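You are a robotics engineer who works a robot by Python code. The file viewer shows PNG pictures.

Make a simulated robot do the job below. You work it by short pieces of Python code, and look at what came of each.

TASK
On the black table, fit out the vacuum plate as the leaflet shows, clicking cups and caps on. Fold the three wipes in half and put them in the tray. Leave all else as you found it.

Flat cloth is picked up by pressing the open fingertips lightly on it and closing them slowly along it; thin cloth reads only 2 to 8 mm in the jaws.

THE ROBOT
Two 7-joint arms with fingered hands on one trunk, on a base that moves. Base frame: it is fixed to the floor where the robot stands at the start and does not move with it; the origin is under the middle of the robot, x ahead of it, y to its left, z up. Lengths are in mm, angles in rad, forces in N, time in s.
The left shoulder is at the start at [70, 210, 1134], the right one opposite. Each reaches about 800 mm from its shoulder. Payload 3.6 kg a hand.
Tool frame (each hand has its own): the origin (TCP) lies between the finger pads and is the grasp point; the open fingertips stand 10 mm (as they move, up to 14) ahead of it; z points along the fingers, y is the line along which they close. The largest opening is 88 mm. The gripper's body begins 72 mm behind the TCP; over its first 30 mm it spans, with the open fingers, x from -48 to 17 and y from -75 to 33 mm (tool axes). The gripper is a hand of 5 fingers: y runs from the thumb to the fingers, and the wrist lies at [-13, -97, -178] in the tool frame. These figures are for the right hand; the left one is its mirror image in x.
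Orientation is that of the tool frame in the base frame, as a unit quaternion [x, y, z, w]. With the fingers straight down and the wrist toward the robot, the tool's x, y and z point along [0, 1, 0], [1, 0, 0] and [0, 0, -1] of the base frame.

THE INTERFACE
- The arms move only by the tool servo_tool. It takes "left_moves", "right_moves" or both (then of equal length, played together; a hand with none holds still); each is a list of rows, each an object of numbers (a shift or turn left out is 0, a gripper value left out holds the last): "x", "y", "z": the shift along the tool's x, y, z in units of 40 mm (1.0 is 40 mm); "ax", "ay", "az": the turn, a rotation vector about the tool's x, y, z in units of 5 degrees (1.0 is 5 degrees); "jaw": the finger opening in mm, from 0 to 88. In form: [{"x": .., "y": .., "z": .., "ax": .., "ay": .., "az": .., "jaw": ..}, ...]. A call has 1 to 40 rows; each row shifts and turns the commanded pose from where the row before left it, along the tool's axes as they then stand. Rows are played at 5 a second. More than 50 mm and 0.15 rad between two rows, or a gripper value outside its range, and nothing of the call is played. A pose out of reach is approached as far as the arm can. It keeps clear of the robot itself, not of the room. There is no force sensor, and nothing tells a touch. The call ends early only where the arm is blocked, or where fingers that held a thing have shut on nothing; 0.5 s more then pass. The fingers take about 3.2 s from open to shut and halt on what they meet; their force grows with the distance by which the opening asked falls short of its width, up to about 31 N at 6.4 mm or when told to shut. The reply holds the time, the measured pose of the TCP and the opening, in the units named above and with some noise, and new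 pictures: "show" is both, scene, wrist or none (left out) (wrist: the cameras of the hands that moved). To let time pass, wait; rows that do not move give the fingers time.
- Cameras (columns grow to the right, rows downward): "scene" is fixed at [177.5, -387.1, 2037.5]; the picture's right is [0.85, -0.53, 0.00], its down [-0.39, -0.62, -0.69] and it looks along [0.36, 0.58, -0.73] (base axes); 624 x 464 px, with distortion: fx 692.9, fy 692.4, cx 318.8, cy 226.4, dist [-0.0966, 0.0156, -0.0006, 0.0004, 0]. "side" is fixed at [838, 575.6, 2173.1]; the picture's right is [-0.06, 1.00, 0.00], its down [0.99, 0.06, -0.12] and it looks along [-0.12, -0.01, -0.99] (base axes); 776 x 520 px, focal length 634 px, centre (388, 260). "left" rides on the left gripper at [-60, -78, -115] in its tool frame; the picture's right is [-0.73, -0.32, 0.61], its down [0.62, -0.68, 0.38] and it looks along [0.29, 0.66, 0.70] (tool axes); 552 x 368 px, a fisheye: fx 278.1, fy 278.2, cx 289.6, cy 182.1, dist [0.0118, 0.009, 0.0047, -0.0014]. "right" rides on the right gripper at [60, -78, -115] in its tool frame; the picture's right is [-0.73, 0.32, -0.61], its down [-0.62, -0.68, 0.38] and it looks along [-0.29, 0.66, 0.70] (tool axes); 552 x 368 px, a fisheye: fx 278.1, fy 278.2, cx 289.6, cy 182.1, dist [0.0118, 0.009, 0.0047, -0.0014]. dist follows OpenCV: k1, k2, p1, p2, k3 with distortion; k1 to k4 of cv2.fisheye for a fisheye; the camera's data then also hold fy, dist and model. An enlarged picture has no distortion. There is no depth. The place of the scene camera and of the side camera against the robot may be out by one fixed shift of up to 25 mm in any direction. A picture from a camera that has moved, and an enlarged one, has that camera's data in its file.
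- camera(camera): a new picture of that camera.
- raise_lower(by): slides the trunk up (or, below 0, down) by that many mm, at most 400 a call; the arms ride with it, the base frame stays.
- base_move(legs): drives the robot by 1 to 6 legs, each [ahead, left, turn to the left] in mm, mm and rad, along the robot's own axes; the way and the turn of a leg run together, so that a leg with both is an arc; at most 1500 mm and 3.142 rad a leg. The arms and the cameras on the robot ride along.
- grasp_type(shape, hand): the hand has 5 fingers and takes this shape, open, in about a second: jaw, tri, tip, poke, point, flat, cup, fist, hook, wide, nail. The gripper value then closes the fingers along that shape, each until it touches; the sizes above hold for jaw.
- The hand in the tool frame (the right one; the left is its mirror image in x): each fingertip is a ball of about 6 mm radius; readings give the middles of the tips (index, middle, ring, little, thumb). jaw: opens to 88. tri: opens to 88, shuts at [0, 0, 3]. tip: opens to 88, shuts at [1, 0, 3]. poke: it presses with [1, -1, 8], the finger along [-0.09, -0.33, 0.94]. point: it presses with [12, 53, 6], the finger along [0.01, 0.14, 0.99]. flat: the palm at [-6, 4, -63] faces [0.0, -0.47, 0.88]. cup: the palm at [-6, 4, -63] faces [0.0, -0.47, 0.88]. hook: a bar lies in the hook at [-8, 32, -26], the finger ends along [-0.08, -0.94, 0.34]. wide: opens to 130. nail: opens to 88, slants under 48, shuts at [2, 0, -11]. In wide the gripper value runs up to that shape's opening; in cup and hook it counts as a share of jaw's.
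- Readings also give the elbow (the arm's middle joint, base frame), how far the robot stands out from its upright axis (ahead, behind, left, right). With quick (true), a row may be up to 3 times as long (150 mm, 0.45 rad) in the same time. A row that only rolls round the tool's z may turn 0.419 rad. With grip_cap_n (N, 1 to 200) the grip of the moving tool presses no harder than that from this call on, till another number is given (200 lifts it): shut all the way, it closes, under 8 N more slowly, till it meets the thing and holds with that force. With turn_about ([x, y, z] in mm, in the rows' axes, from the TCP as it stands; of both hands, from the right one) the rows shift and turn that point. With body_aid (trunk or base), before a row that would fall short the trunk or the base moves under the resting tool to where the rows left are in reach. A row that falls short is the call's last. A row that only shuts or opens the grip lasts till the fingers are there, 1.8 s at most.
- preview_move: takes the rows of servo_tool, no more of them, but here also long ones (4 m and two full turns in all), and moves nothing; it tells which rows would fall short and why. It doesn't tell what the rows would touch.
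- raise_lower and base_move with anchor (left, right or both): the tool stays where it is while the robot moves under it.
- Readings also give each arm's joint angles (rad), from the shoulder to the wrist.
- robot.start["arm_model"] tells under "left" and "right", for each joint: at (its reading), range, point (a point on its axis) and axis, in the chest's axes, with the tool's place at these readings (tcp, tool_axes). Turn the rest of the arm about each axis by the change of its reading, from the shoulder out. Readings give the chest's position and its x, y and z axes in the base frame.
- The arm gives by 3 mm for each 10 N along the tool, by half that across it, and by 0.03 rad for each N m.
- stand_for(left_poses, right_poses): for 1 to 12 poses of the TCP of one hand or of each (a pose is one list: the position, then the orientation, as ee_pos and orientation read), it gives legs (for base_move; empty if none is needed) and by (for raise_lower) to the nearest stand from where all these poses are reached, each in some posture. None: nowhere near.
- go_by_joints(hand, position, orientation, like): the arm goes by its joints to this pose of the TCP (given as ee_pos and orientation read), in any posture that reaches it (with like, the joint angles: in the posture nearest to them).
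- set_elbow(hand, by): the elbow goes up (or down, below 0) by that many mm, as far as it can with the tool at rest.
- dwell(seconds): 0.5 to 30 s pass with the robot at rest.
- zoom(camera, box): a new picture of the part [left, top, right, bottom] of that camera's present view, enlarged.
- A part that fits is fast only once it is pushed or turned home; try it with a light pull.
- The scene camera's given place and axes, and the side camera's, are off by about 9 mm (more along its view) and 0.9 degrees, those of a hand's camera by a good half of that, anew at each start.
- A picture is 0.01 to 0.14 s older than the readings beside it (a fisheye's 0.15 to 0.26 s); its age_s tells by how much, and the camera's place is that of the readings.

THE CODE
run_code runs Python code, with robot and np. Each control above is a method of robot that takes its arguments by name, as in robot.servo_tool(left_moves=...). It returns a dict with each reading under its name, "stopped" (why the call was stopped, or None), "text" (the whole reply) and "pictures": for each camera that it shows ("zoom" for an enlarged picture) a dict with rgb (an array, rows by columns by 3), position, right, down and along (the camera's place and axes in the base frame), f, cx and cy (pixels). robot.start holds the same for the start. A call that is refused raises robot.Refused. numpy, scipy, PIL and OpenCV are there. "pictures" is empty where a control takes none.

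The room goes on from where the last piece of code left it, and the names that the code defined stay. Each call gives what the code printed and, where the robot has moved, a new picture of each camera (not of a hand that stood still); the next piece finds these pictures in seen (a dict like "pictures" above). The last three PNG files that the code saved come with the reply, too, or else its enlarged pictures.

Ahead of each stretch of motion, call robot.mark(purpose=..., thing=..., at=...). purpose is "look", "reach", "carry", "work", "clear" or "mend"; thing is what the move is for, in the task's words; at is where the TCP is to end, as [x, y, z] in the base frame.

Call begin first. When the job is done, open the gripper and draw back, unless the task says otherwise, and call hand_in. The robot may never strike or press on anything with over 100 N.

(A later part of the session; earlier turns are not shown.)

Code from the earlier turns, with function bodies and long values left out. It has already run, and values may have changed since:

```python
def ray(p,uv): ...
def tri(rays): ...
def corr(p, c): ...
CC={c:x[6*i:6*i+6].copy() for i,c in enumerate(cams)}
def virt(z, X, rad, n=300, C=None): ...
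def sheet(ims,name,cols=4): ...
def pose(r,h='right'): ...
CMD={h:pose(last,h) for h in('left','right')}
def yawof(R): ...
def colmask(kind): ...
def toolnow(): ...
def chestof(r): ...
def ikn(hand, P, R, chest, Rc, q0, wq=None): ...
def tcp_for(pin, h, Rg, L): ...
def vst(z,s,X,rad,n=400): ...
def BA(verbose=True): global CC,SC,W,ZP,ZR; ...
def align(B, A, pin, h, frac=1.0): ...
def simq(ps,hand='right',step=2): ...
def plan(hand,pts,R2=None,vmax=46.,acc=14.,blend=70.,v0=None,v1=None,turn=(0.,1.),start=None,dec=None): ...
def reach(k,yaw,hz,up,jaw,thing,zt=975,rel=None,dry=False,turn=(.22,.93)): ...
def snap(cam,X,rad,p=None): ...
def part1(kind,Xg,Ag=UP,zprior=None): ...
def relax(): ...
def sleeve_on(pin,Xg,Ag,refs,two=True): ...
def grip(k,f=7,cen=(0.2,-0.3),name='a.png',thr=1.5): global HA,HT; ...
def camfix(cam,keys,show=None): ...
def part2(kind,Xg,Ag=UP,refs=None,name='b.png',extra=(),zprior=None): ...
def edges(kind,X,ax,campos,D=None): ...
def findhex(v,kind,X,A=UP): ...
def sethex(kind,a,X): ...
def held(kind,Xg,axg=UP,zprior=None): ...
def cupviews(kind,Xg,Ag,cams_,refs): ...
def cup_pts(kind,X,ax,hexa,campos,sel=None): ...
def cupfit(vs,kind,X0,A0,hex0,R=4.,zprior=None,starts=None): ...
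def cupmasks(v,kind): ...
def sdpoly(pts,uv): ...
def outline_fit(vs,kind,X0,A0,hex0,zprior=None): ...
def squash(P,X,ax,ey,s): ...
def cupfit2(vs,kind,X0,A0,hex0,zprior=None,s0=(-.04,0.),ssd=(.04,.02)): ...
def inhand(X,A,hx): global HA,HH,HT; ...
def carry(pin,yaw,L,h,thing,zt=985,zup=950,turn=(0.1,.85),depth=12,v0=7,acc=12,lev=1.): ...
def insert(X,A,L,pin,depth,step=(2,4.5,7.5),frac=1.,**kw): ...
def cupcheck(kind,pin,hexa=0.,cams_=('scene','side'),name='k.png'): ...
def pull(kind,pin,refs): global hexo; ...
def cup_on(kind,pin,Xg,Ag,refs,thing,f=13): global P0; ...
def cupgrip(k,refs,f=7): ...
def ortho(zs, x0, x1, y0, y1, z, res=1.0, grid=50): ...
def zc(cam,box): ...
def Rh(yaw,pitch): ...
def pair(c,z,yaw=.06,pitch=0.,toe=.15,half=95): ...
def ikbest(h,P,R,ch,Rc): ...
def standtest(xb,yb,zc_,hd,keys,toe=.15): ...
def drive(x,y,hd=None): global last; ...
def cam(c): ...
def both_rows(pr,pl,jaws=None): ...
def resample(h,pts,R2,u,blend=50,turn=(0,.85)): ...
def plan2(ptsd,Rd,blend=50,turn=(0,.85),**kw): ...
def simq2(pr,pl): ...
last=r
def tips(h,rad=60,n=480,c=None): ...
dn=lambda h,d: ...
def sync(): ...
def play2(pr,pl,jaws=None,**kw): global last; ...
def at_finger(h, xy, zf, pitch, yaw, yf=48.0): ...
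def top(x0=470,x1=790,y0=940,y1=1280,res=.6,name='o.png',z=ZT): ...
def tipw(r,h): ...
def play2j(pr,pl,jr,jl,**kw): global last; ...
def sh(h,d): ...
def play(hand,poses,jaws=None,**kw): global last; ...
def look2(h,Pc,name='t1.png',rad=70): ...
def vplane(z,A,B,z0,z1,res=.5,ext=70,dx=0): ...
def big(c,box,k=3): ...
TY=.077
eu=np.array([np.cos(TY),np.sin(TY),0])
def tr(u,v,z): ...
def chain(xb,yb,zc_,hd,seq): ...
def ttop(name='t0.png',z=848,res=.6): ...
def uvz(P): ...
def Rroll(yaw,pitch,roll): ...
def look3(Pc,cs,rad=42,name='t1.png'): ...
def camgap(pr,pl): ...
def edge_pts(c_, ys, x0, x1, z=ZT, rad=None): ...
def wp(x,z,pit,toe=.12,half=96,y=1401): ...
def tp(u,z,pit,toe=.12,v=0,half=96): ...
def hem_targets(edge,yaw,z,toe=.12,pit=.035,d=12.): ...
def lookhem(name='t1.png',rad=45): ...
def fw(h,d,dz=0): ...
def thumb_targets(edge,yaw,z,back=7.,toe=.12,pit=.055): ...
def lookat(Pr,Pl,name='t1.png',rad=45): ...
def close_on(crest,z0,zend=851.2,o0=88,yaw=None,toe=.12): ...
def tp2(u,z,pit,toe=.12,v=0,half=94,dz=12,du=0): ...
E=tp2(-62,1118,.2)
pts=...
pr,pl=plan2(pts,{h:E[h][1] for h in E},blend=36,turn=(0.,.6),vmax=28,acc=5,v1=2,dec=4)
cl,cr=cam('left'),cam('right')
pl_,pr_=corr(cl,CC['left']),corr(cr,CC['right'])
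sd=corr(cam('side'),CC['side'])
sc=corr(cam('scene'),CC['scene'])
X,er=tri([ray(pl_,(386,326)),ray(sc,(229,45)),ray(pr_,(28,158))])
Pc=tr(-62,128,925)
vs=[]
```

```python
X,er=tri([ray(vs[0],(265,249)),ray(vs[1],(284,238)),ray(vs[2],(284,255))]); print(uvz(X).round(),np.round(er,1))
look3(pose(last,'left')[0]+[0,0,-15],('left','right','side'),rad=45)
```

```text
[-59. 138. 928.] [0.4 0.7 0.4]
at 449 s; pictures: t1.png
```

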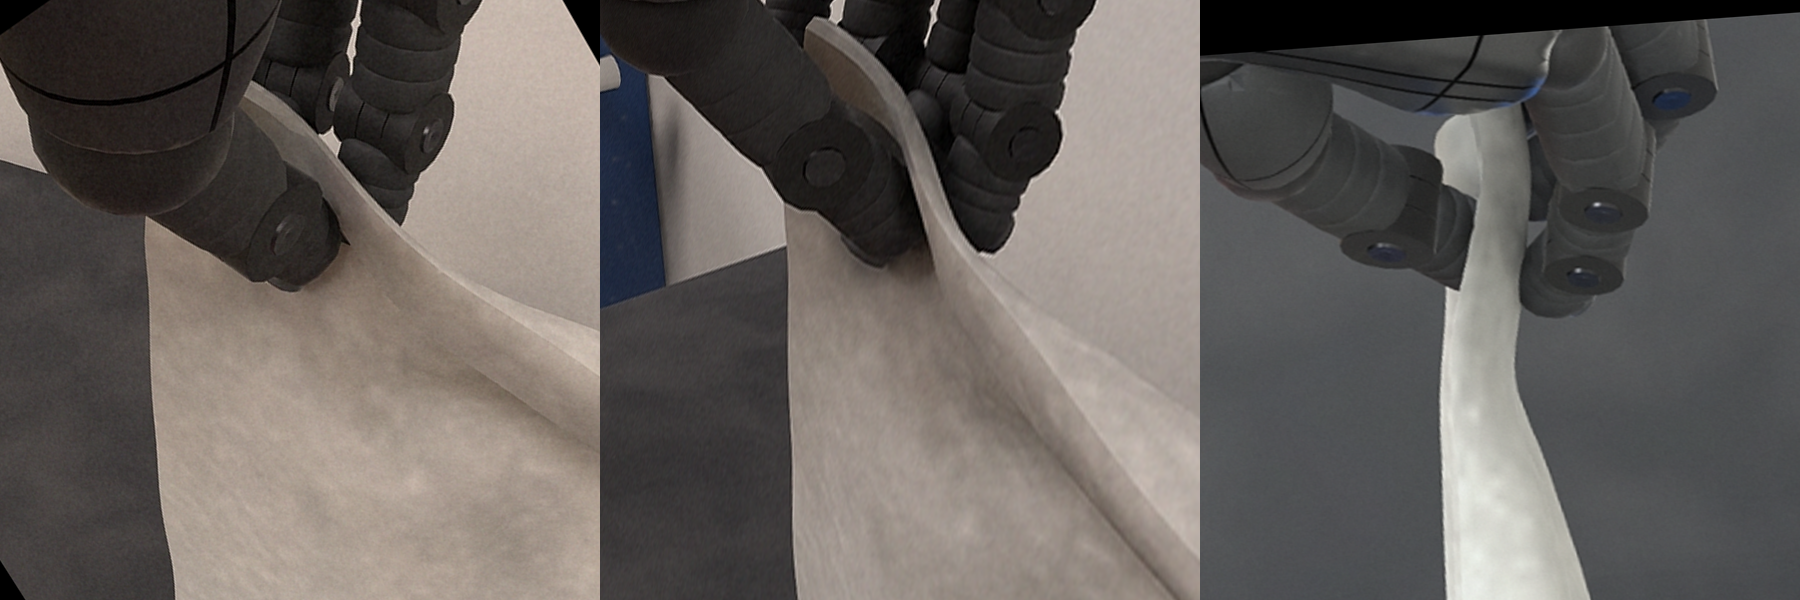

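```python
def lay_path(u0,zt,Lr,Ll,v=0,half=94,toe=.12,start=None):
    # zt: level the free edge lands on; hands go ahead at 45 degrees, turn at the middle line and come back on an arc
    W={}
    for h,L,s in(('right',Lr,-1),('left',Ll,1)):
        z0=zt+L; uf=u0+121; top_=L-122; zf=zt+6
        w=[tr(u0-1,v+s*half,z0+14),tr(u0+6,v+s*half,z0-3),tr(uf+8,v+s*half,z0-124)]
        for a in(.45,.85,1.12): w.append(tr(uf-(top_-5)*np.sin(a),v+s*half,zf+(top_-7)*np.cos(a)))
        W[h]=w
    return W
W=lay_path(-60,850,213,206,v=2)
robot.mark(purpose='work',thing='white wipe',at=W['right'][-1].round().tolist())
def seg(W,i,j,pit,**kw):
    pp=tp(0,0,pit,toe=.12); return plan2({h:W[h][i:j] for h in W},{h:pp[h][1] for h in pp},**kw)
keep=dict(CMD)
pr1,pl1=seg(W,0,3,.12,blend=14,turn=(0,1),vmax=16,acc=5,v1=6,dec=4)
CMD['right'],CMD['left']=pr1[-1],pl1[-1]
pr2,pl2=seg(W,3,6,-.12,blend=25,turn=(0,1),vmax=13,acc=4,v0=6,v1=3,dec=4)
CMD.update(keep); pr,pl=pr1+pr2,pl1+pl2
print(len(pr),[uvz(p).round() for p,_ in pr][::2],[float(round(np.linalg.norm(a[0]-b[0]),1)) for a,b in zip(pr,pl)][::3]); simq2(pr,pl)
r=play2(pr,pl)
ttop(z=852,res=.55)
```

```text
28 [array([ -62.,  -94., 1113.]), array([ -61.,  -93., 1090.]), array([ -54.,  -92., 1062.]), array([ -35.,  -92., 1041.]), array([ -14.,  -92., 1020.]), array([   7.,  -92., 1000.]), array([ 28., -92., 979.]), array([ 49., -92., 958.]), array([ 65., -92., 943.]), array([ 63., -92., 938.]), array([ 41., -92., 934.]), array([ 16., -92., 926.]), array([ -4., -92., 909.]), array([-15., -92., 895.])] [188.3, 187.8, 188.2, 188.1, 188.1, 188.1, 188.1, 188.1, 188.1, 188.1]
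every row is in reach
worst miss 0.0 least margin 0.42 least wrist bend 0.62 end [ 1.57  0.69 -1.91  1.32 -1.82  0.79 -2.48]
worst miss 0.0 least margin 0.31 least wrist bend 0.76 end [ 1.5   0.02 -1.85  0.95  1.22 -0.97  1.02]
t=455.1 right at [944.9 985.  893.4] off [ 0.18 -0.01  0.8 ] turn off deg [ 0.12 -0.27 -0.31] grip 0.0 stopped None
t=455.1 left at [ 937.4 1172.4  889.4] off [ 0.86 -0.54 -0.15] turn off deg [ 0.01 -0.22 -0.05] grip 4.6 stopped None
at 456 s; pictures: scene, right, left, side, t0.png
```

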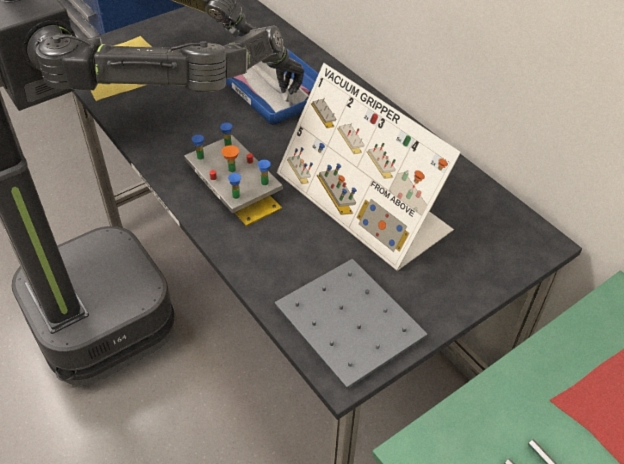

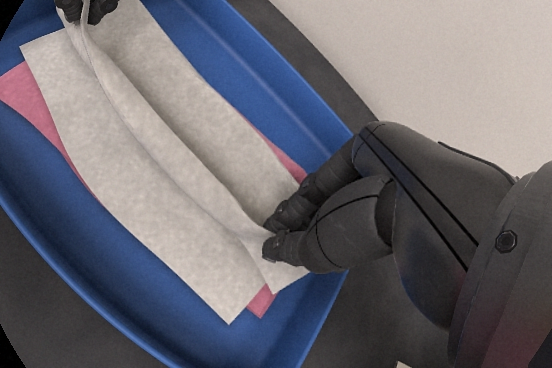

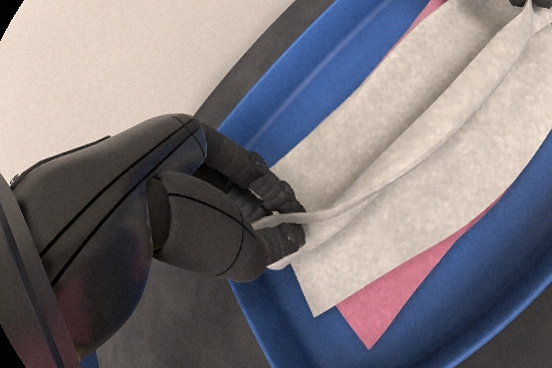

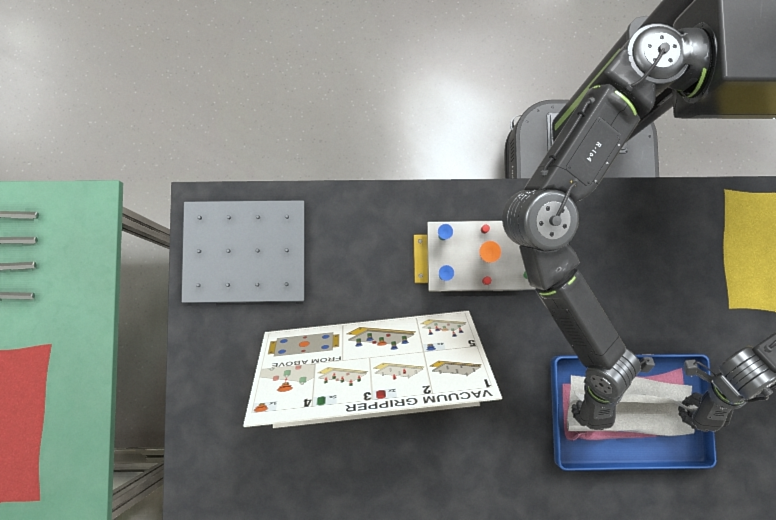

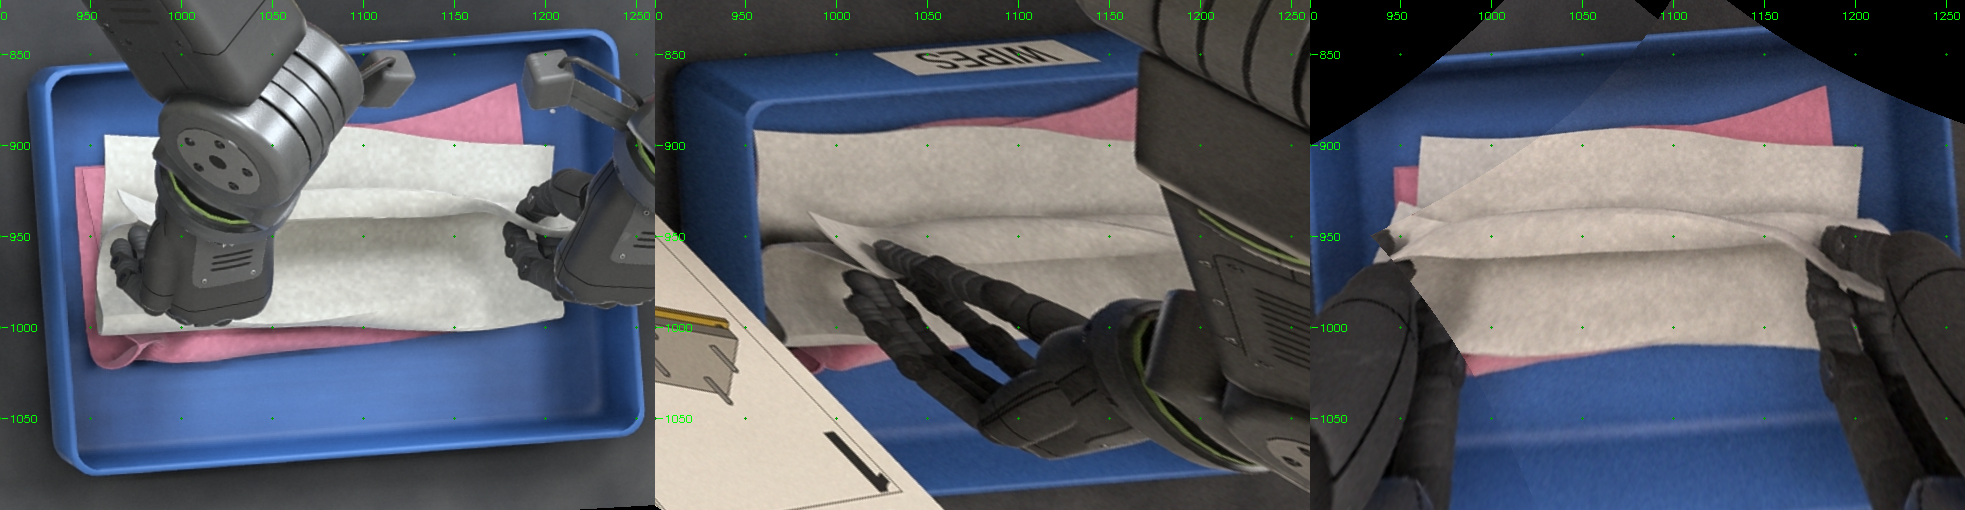

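```python
ims=[]
for Pc,cs in ((tr(0,-110,865),('scene','right','side')),(tr(5,115,865),('left','right','side'))):
    for c_ in cs:
        z=snap(c_,Pc,85); ims.append(virt(z,Pc,78,620)['rgb'] if z is not None else np.zeros((620,620,3),np.uint8))
sheet(ims,'t1.png',3)
```

```text
at 458 s; pictures: t1.png
```

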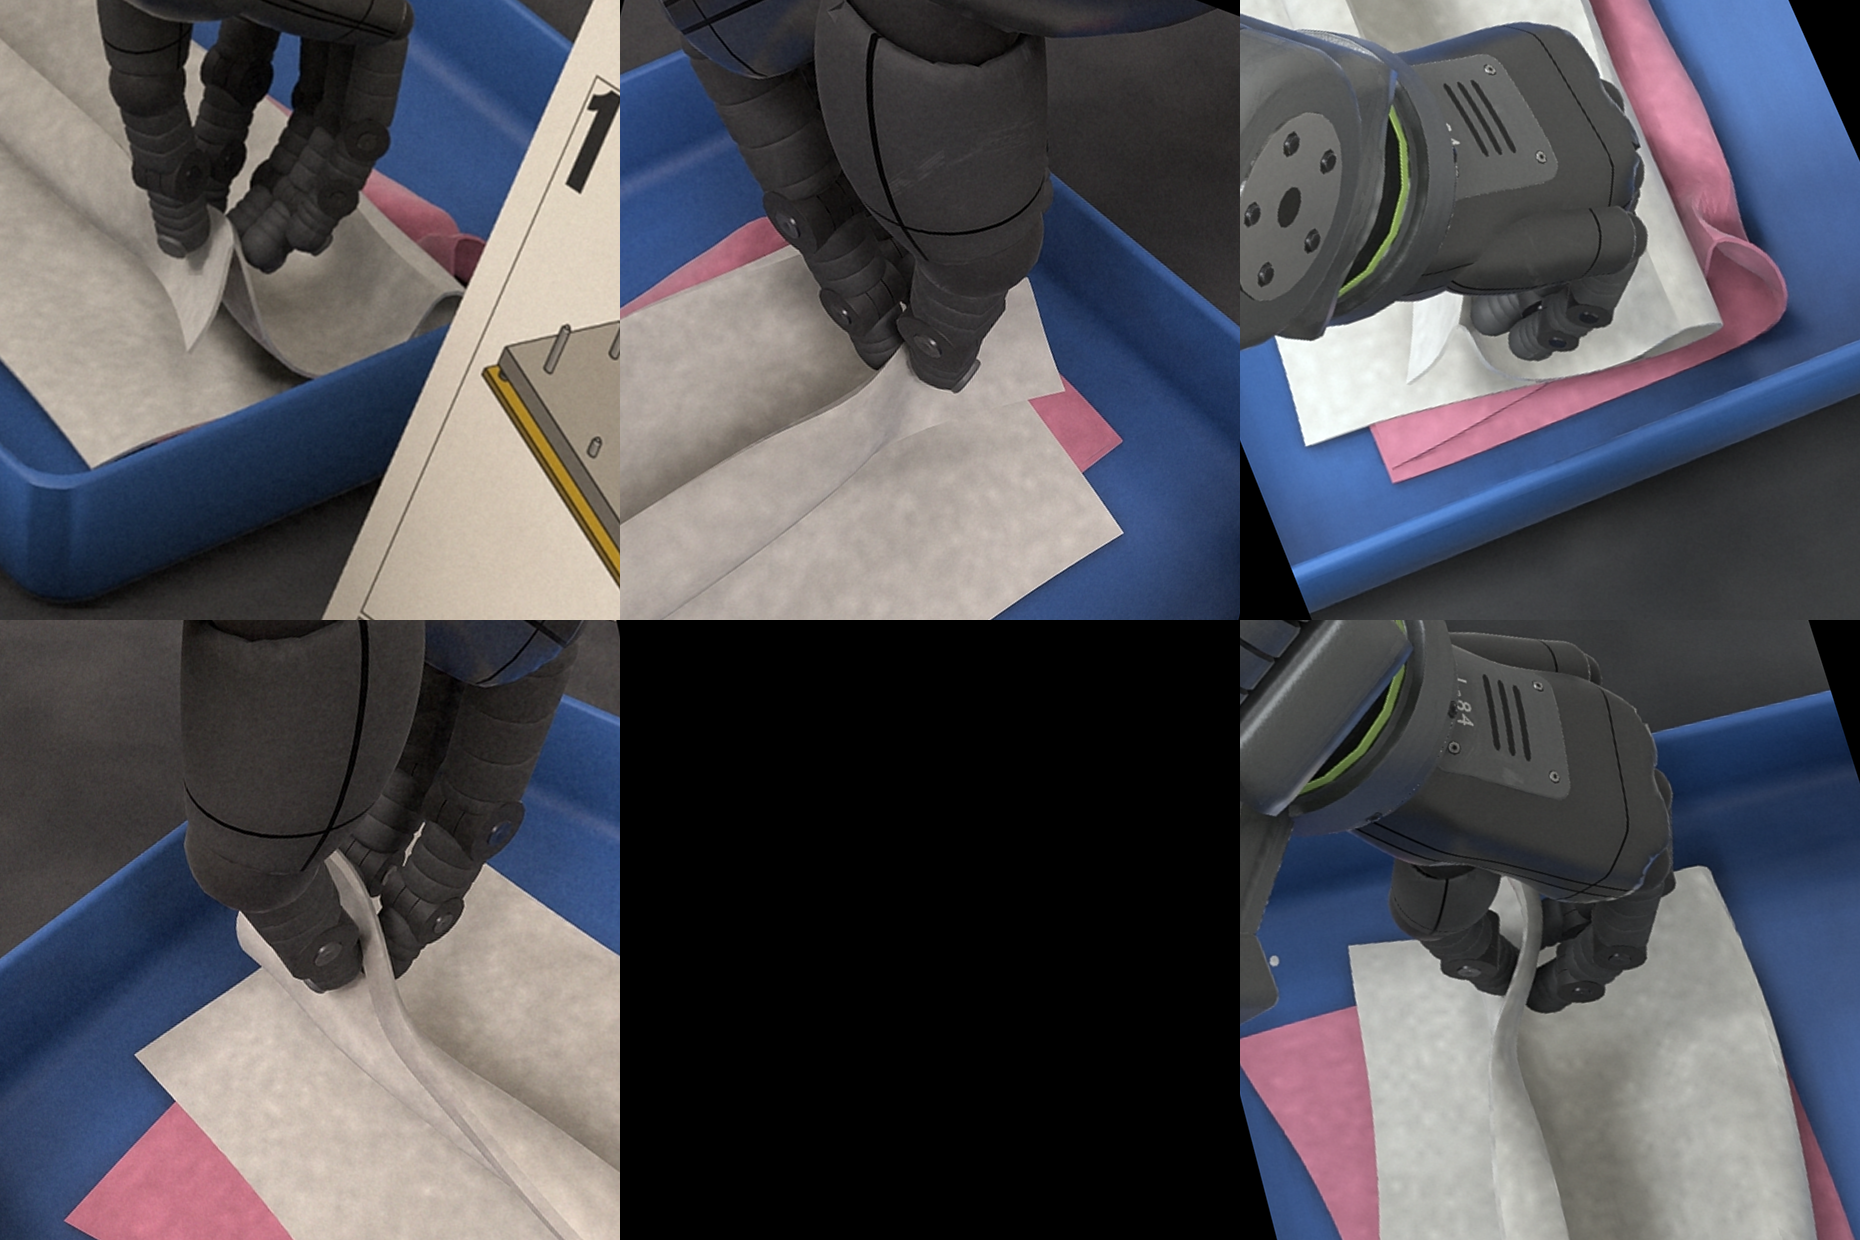

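```python
robot.mark(purpose='mend',thing='white wipe',at=tr(62,-88,938).round().tolist())
W={'right':[tr(42,-89,950),tr(62,-87,938)],'left':[tr(52,97,946),tr(88,98,922)]}
pr,pl=seg(W,0,2,.1,blend=20,turn=(0,1),vmax=16,acc=5,v1=4,dec=5)
print(len(pr),[float(round(np.linalg.norm(a[0]-b[0]),1)) for a,b in zip(pr,pl)]); simq2(pr,pl)
r=play2(pr,pl)
ttop(z=852,res=.55)
```

```text
11 [188.1, 187.9, 187.8, 187.7, 187.6, 187.5, 187.8, 187.9, 187.7, 187.6, 187.5]
left hand would fall short: row 10 (row 10: the arm is stretched; short by 6.0 mm and 0.0 rad; the last pose is in reach with the trunk moved by -50.0 mm; with body_aid the robot looks for a place from which the rows are in reach)
worst miss 0.0 least margin 0.45 least wrist bend 0.65 end [ 1.56  0.58 -1.83  1.09 -1.86  0.65 -2.55]
worst miss 4.4 least margin 0.13 least wrist bend 0.74 end [ 1.39 -0.27 -1.49  0.2   1.04 -0.74  0.56]
t=460.6 right at [1019.8  994.7  940.9] off [-2.71 -1.33  2.9 ] turn off deg [ 0.28 -0.27 -0.14] grip 0.0 stopped None
t=460.6 left at [1029.1 1180.1  925.7] off [-5.1  -2.38  3.7 ] turn off deg [ 0.06  0.46 -0.21] grip 4.6 stopped None
at 461 s; pictures: scene, right, left, side, t0.png
```

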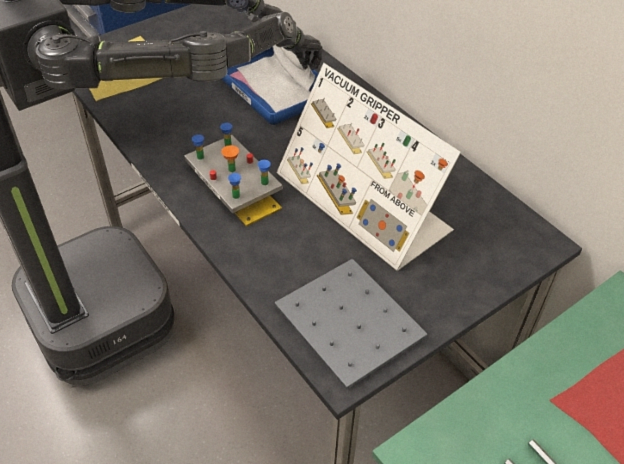

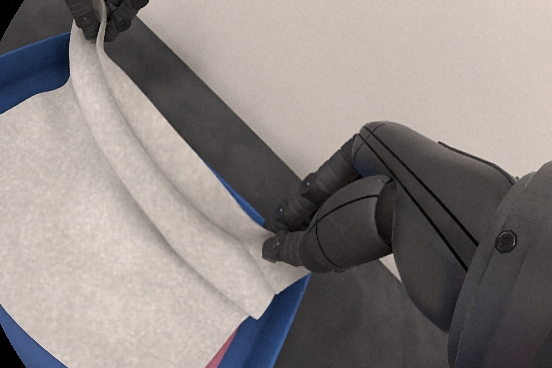

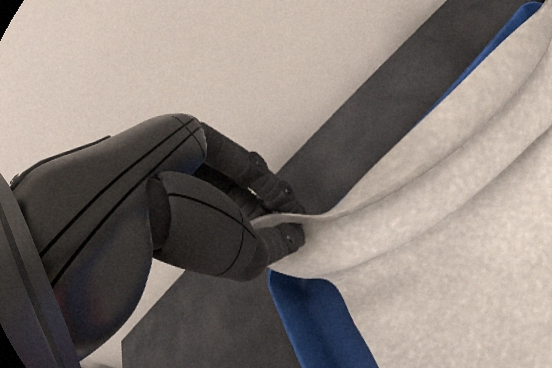

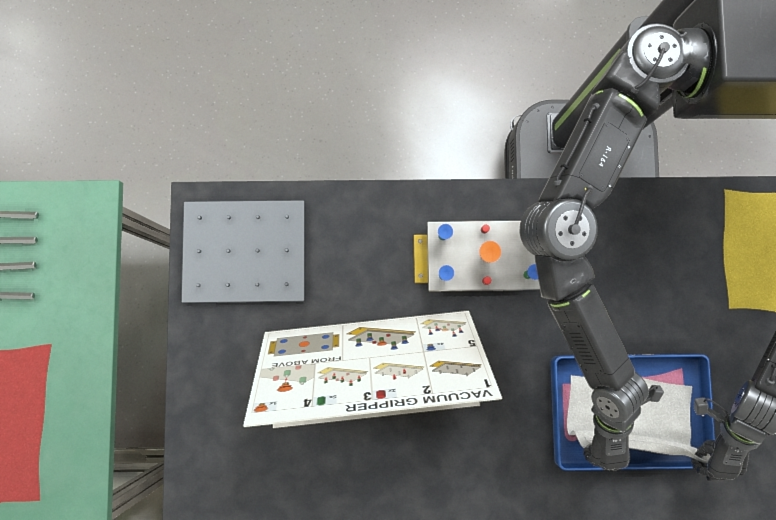

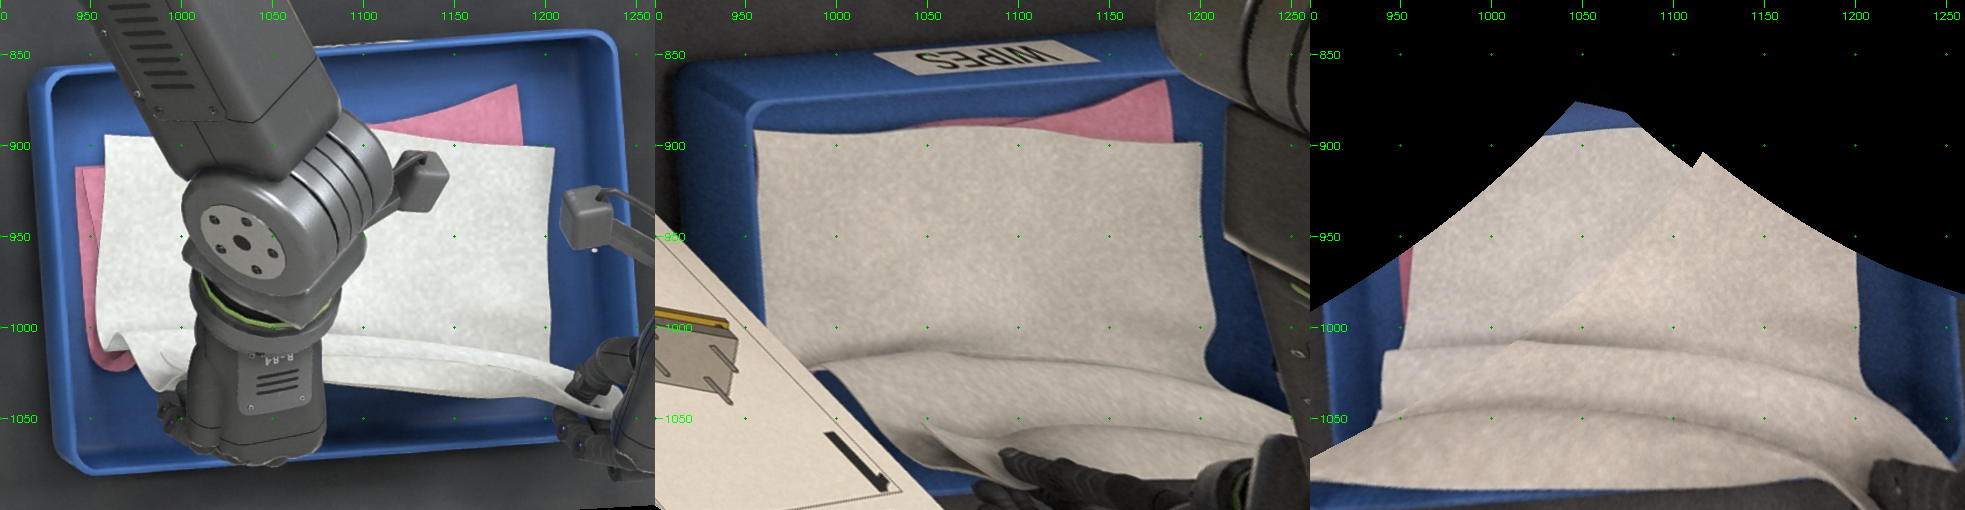

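```python
sync(); print(uvz(CMD['right'][0]),uvz(CMD['left'][0]))
robot.mark(purpose='work',thing='white wipe',at=tr(-14,-87,880).round().tolist())
W={'right':[tr(-13,-87,880)],'left':[tr(20,98,875)]}
pr,pl=seg(W,0,1,-.12,turn=(0,1),vmax=13,acc=4,v1=3,dec=4)
print(len(pr),[float(round(np.linalg.norm(a[0]-b[0]),1)) for a,b in zip(pr,pl)]); simq2(pr,pl)
r=play2(pr,pl)
ttop(z=855,res=.55)
ims=[]
for Pc,cs in ((tr(0,-110,865),('scene',)),(tr(15,105,865),('left','side'))):
    for c_ in cs:
        z=snap(c_,Pc,85); ims.append(virt(z,Pc,78,620)['rgb'] if z is not None else np.zeros((620,620,3),np.uint8))
sheet(ims,'t1.png',3)
```

```text
[ 59.2  -88.11 940.9 ] [ 82.73  96.02 925.7 ]
10 [186.3, 186.4, 186.6, 186.8, 187.0, 187.3, 187.5, 187.8, 187.9, 188.0]
every row is in reach
worst miss 0.0 least margin 0.5 least wrist bend 0.65 end [ 1.55  0.66 -1.92  1.29 -1.83  0.77 -2.47]
worst miss 9.5 least margin 0.0 least wrist bend 0.74 end [ 1.35 -0.38 -1.63  0.03  1.35 -0.9   0.4 ]
t=463.9 right at [947.  990.6 880.1] off [-0.73  0.34  0.1 ] turn off deg [-0.08  0.21 -0.06] grip 0.0 stopped None
t=463.9 left at [ 964.6 1178.6  875.2] off [-1.8   1.35  0.2 ] turn off deg [0.26 0.01 0.09] grip 4.6 stopped None
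at 465 s; pictures: scene, right, left, side, t0.png, t1.png
```

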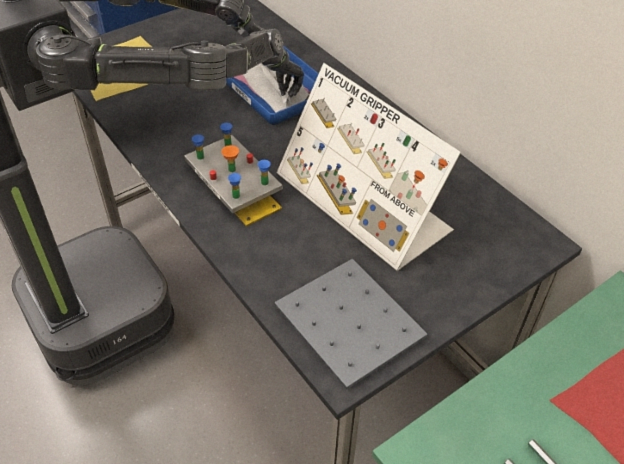

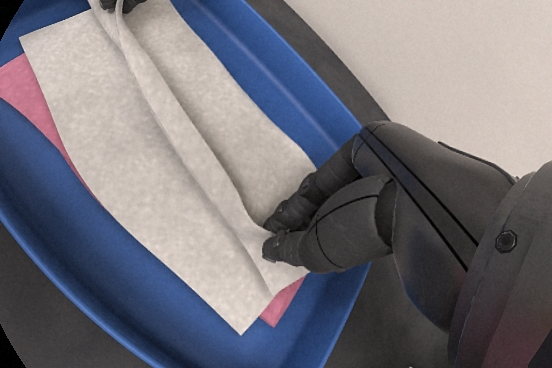

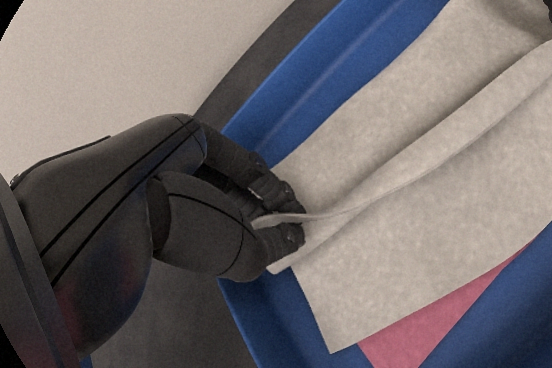

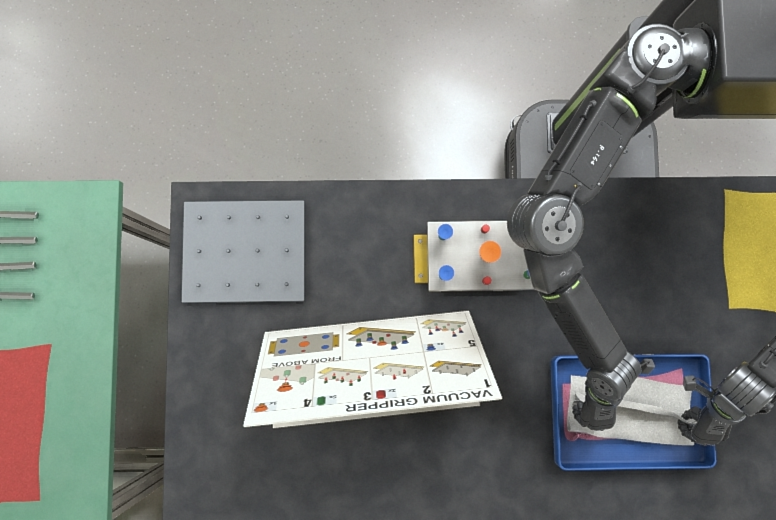

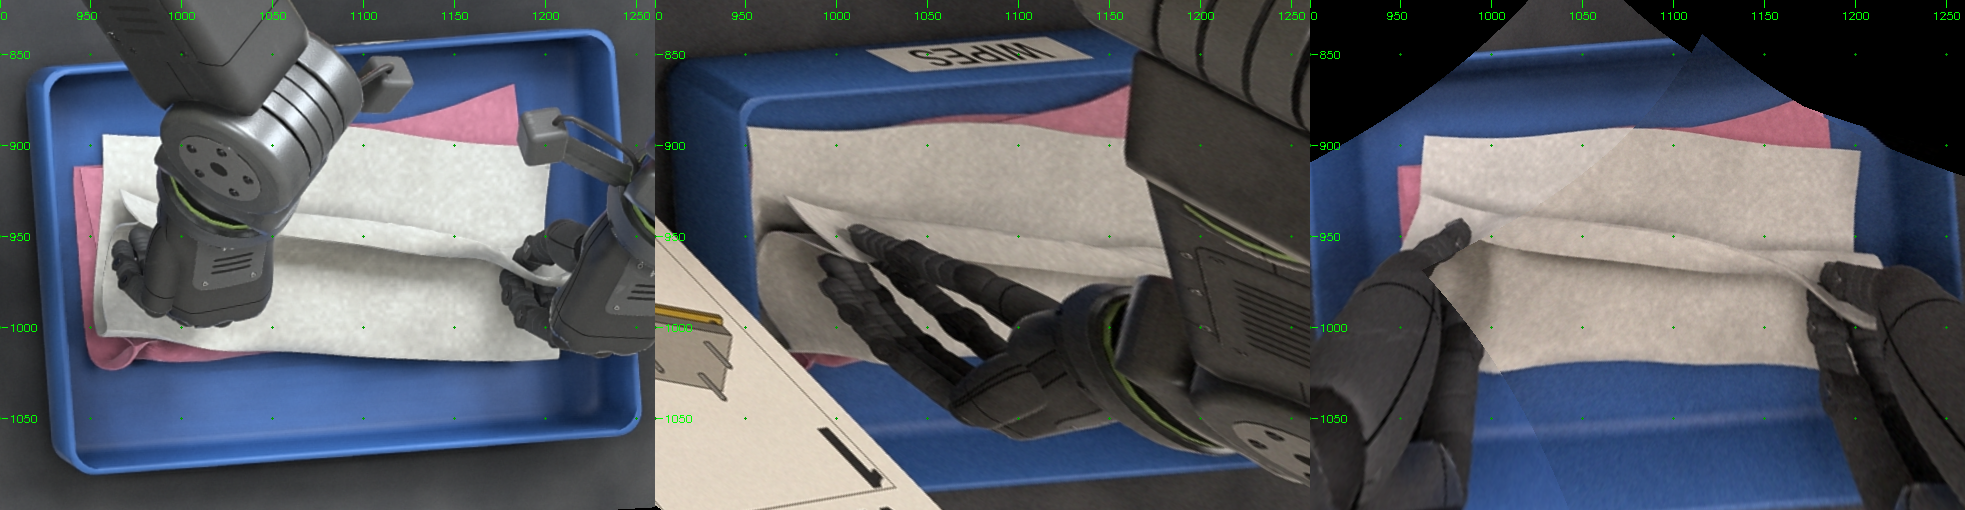

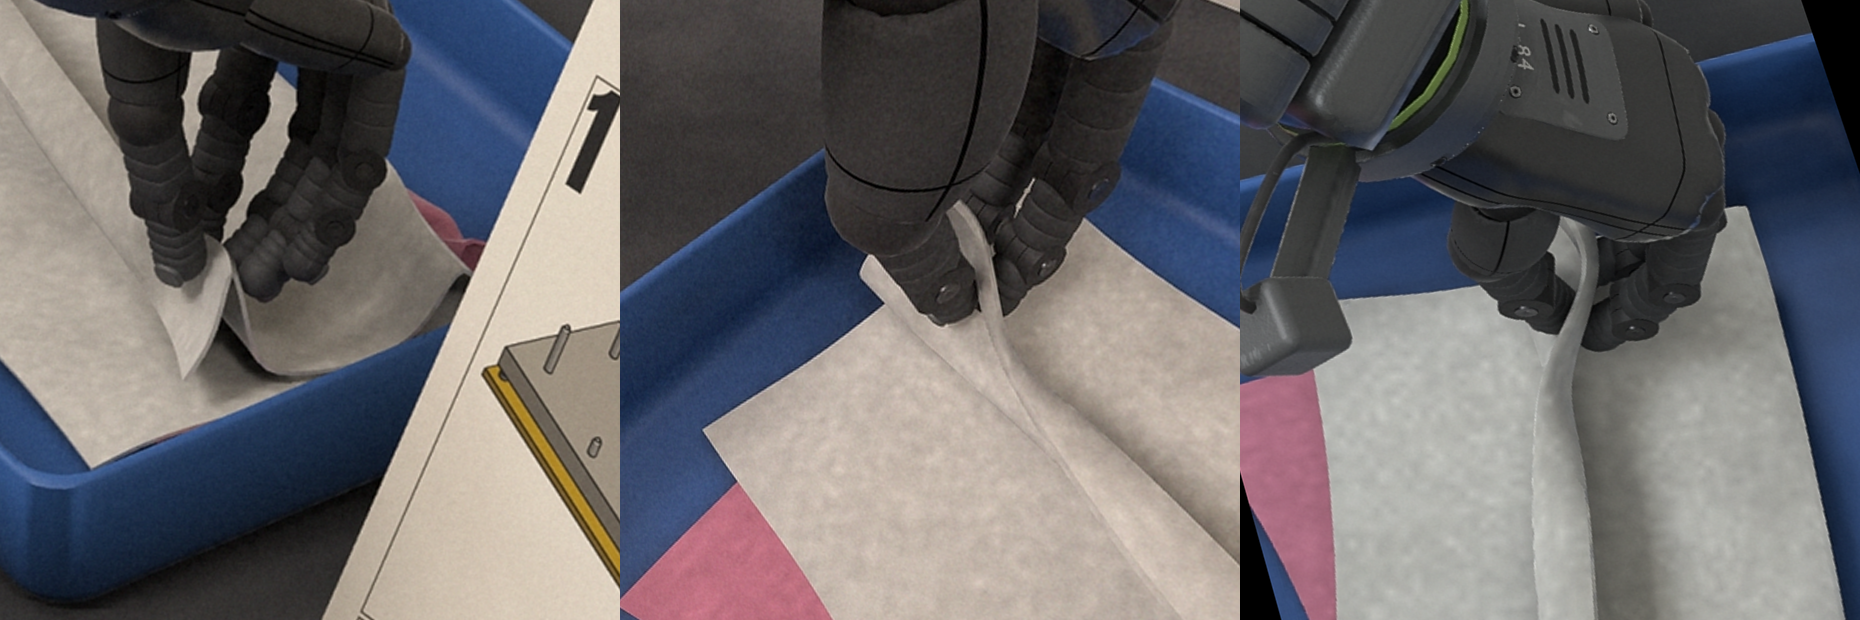

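```python
Rr,Rl=CMD['right'][1],CMD['left'][1]
wr=[(-13,877),(-12,872),(-13,867),(-17,864.5),(-23,864),(-29,864),(-31,864)]
wl=[(21,873),(22,869),(22,865.5),(19,863.5),(14,863),(9,863),(7,863)]
r=play2([(tr(u,-87,z),Rr) for u,z in wr],[(tr(u,97,z),Rl) for u,z in wl])
ttop(z=855,res=.55)
def ends():
    ims=[]
    for Pc,cs in ((tr(-15,-110,860),('scene',)),(tr(5,105,860),('left','side'))):
        for c_ in cs:
            z=snap(c_,Pc,85); ims.append(virt(z,Pc,78,620)['rgb'] if z is not None else np.zeros((620,620,3),np.uint8))
    sheet(ims,'t1.png',3)
ends()
```

```text
t=466.9 right at [929.7 989.4 863.7] off [-0.08  0.53 -0.3 ] turn off deg [-0.08  0.21 -0.06] grip 0.0 stopped None
t=466.9 left at [ 951.9 1176.2  863.1] off [-1.62  0.95  0.1 ] turn off deg [0.27 0.01 0.25] grip 4.4 stopped None
at 467 s; pictures: scene, right, left, side, t0.png, t1.png
```

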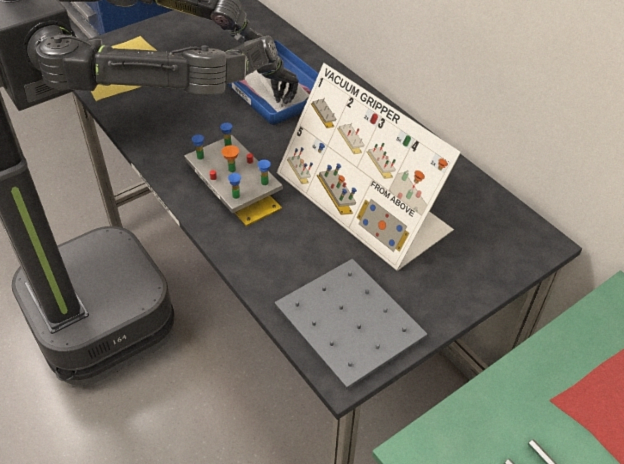

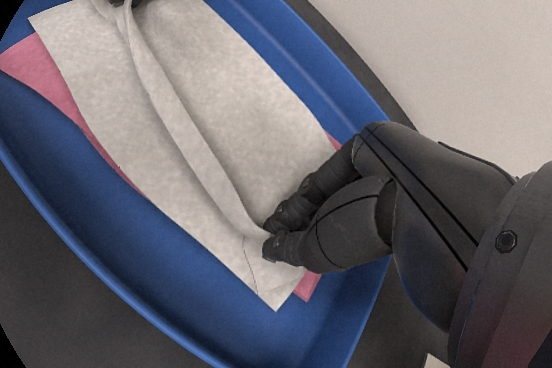

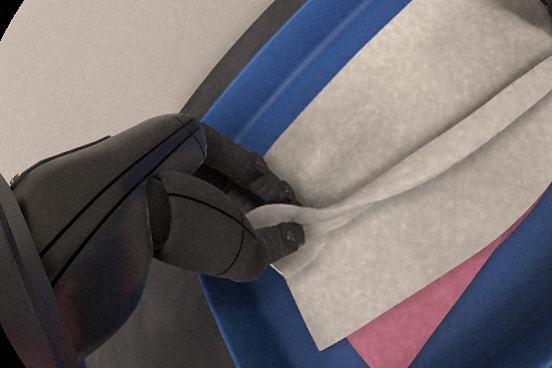

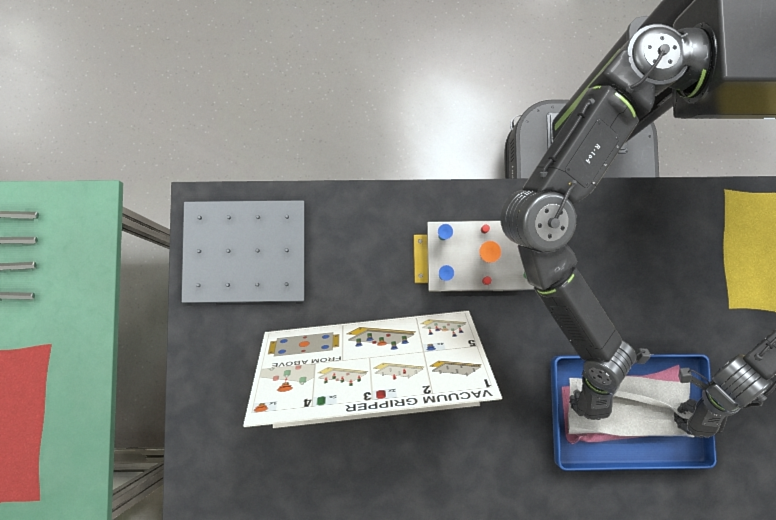

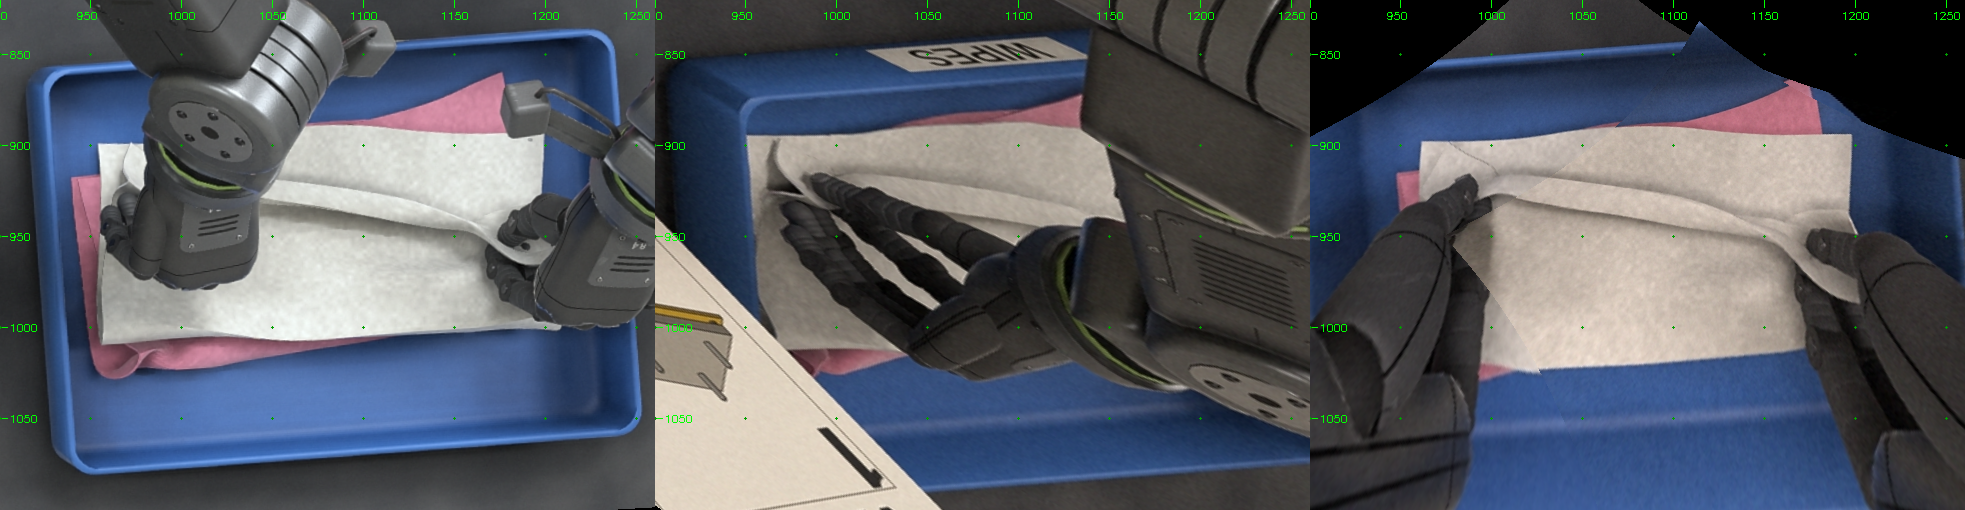

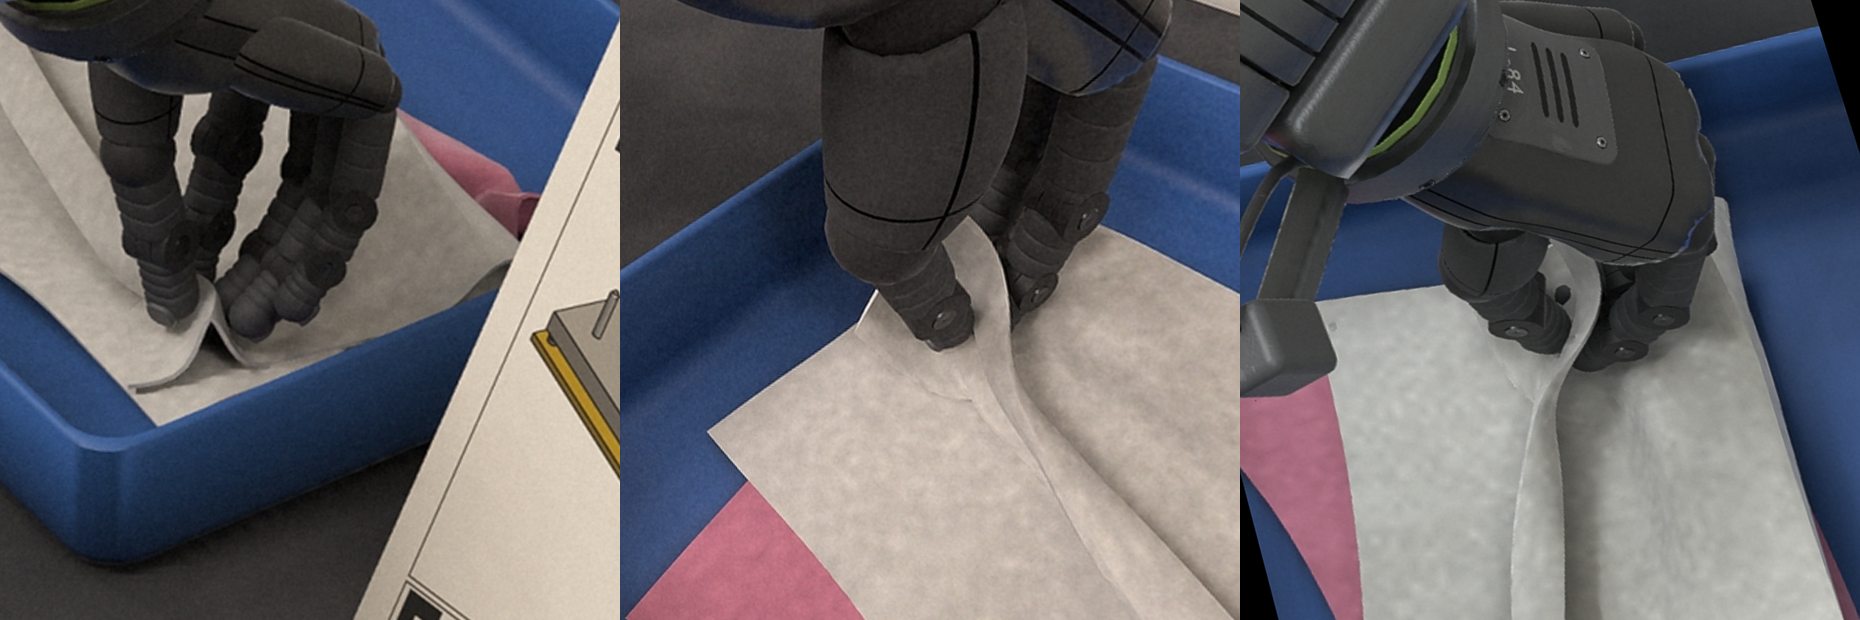

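```python
ttop('t0.png',z=858)
ends()
lookhem('t2.png',70)
print(last['text'][:1500])
```

```text
clock: 466.9
left_ee_pos: [951.9, 1176.2, 863.1]
left_orientation: [0.719, 0.692, -0.04, -0.045]
left_grip_width: 4.4
left_shape: jaw
left_fingertips: [[-7.3, 10.3, 3.3], [10.6, 8.7, 1.2], [22.5, 4.5, -0.6], [36.3, 6.0, -11.5], [-1.4, -1.5, -0.1]]
left_joint angles: [1.342, -0.024, -1.623, 0.789, 1.028, -1.007, 0.887]
left_elbow: [649.0, 1370.0, 1113.0]
right_ee_pos: [929.7, 989.4, 863.7]
right_orientation: [0.633, 0.771, -0.048, -0.039]
right_grip_width: 0.0
right_shape: jaw
right_fingertips: [[5.1, 2.1, 4.0], [-10.3, 2.6, 3.7], [-23.5, -0.2, 1.1], [-36.6, -0.4, -9.7], [-0.9, -7.5, 4.2]]
right_joint angles: [1.527, 0.712, -1.929, 1.386, -1.915, 0.763, -2.381]
right_elbow: [635.0, 804.0, 1163.0]
left joints allow a turn about the tool's z of: [0.698, -0.524]
right joints allow a turn about the tool's z of: [1.571, -0.175]
trunk travel left (down, up): [-720.0, 220.0]
robot x, y, heading: [294.4, 1171.6, 0.058]
stands out: [700.0, 270.0, 270.0, 470.0]
chest position: [297.1, 1172.8, 1184.2]
chest axes: [[0.9981, 0.0612, -0.0037], [-0.0612, 0.9981, 0.0011], [0.0037, -0.0009, 1.0]]
at 467 s; pictures: t0.png, t1.png, t2.png
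```

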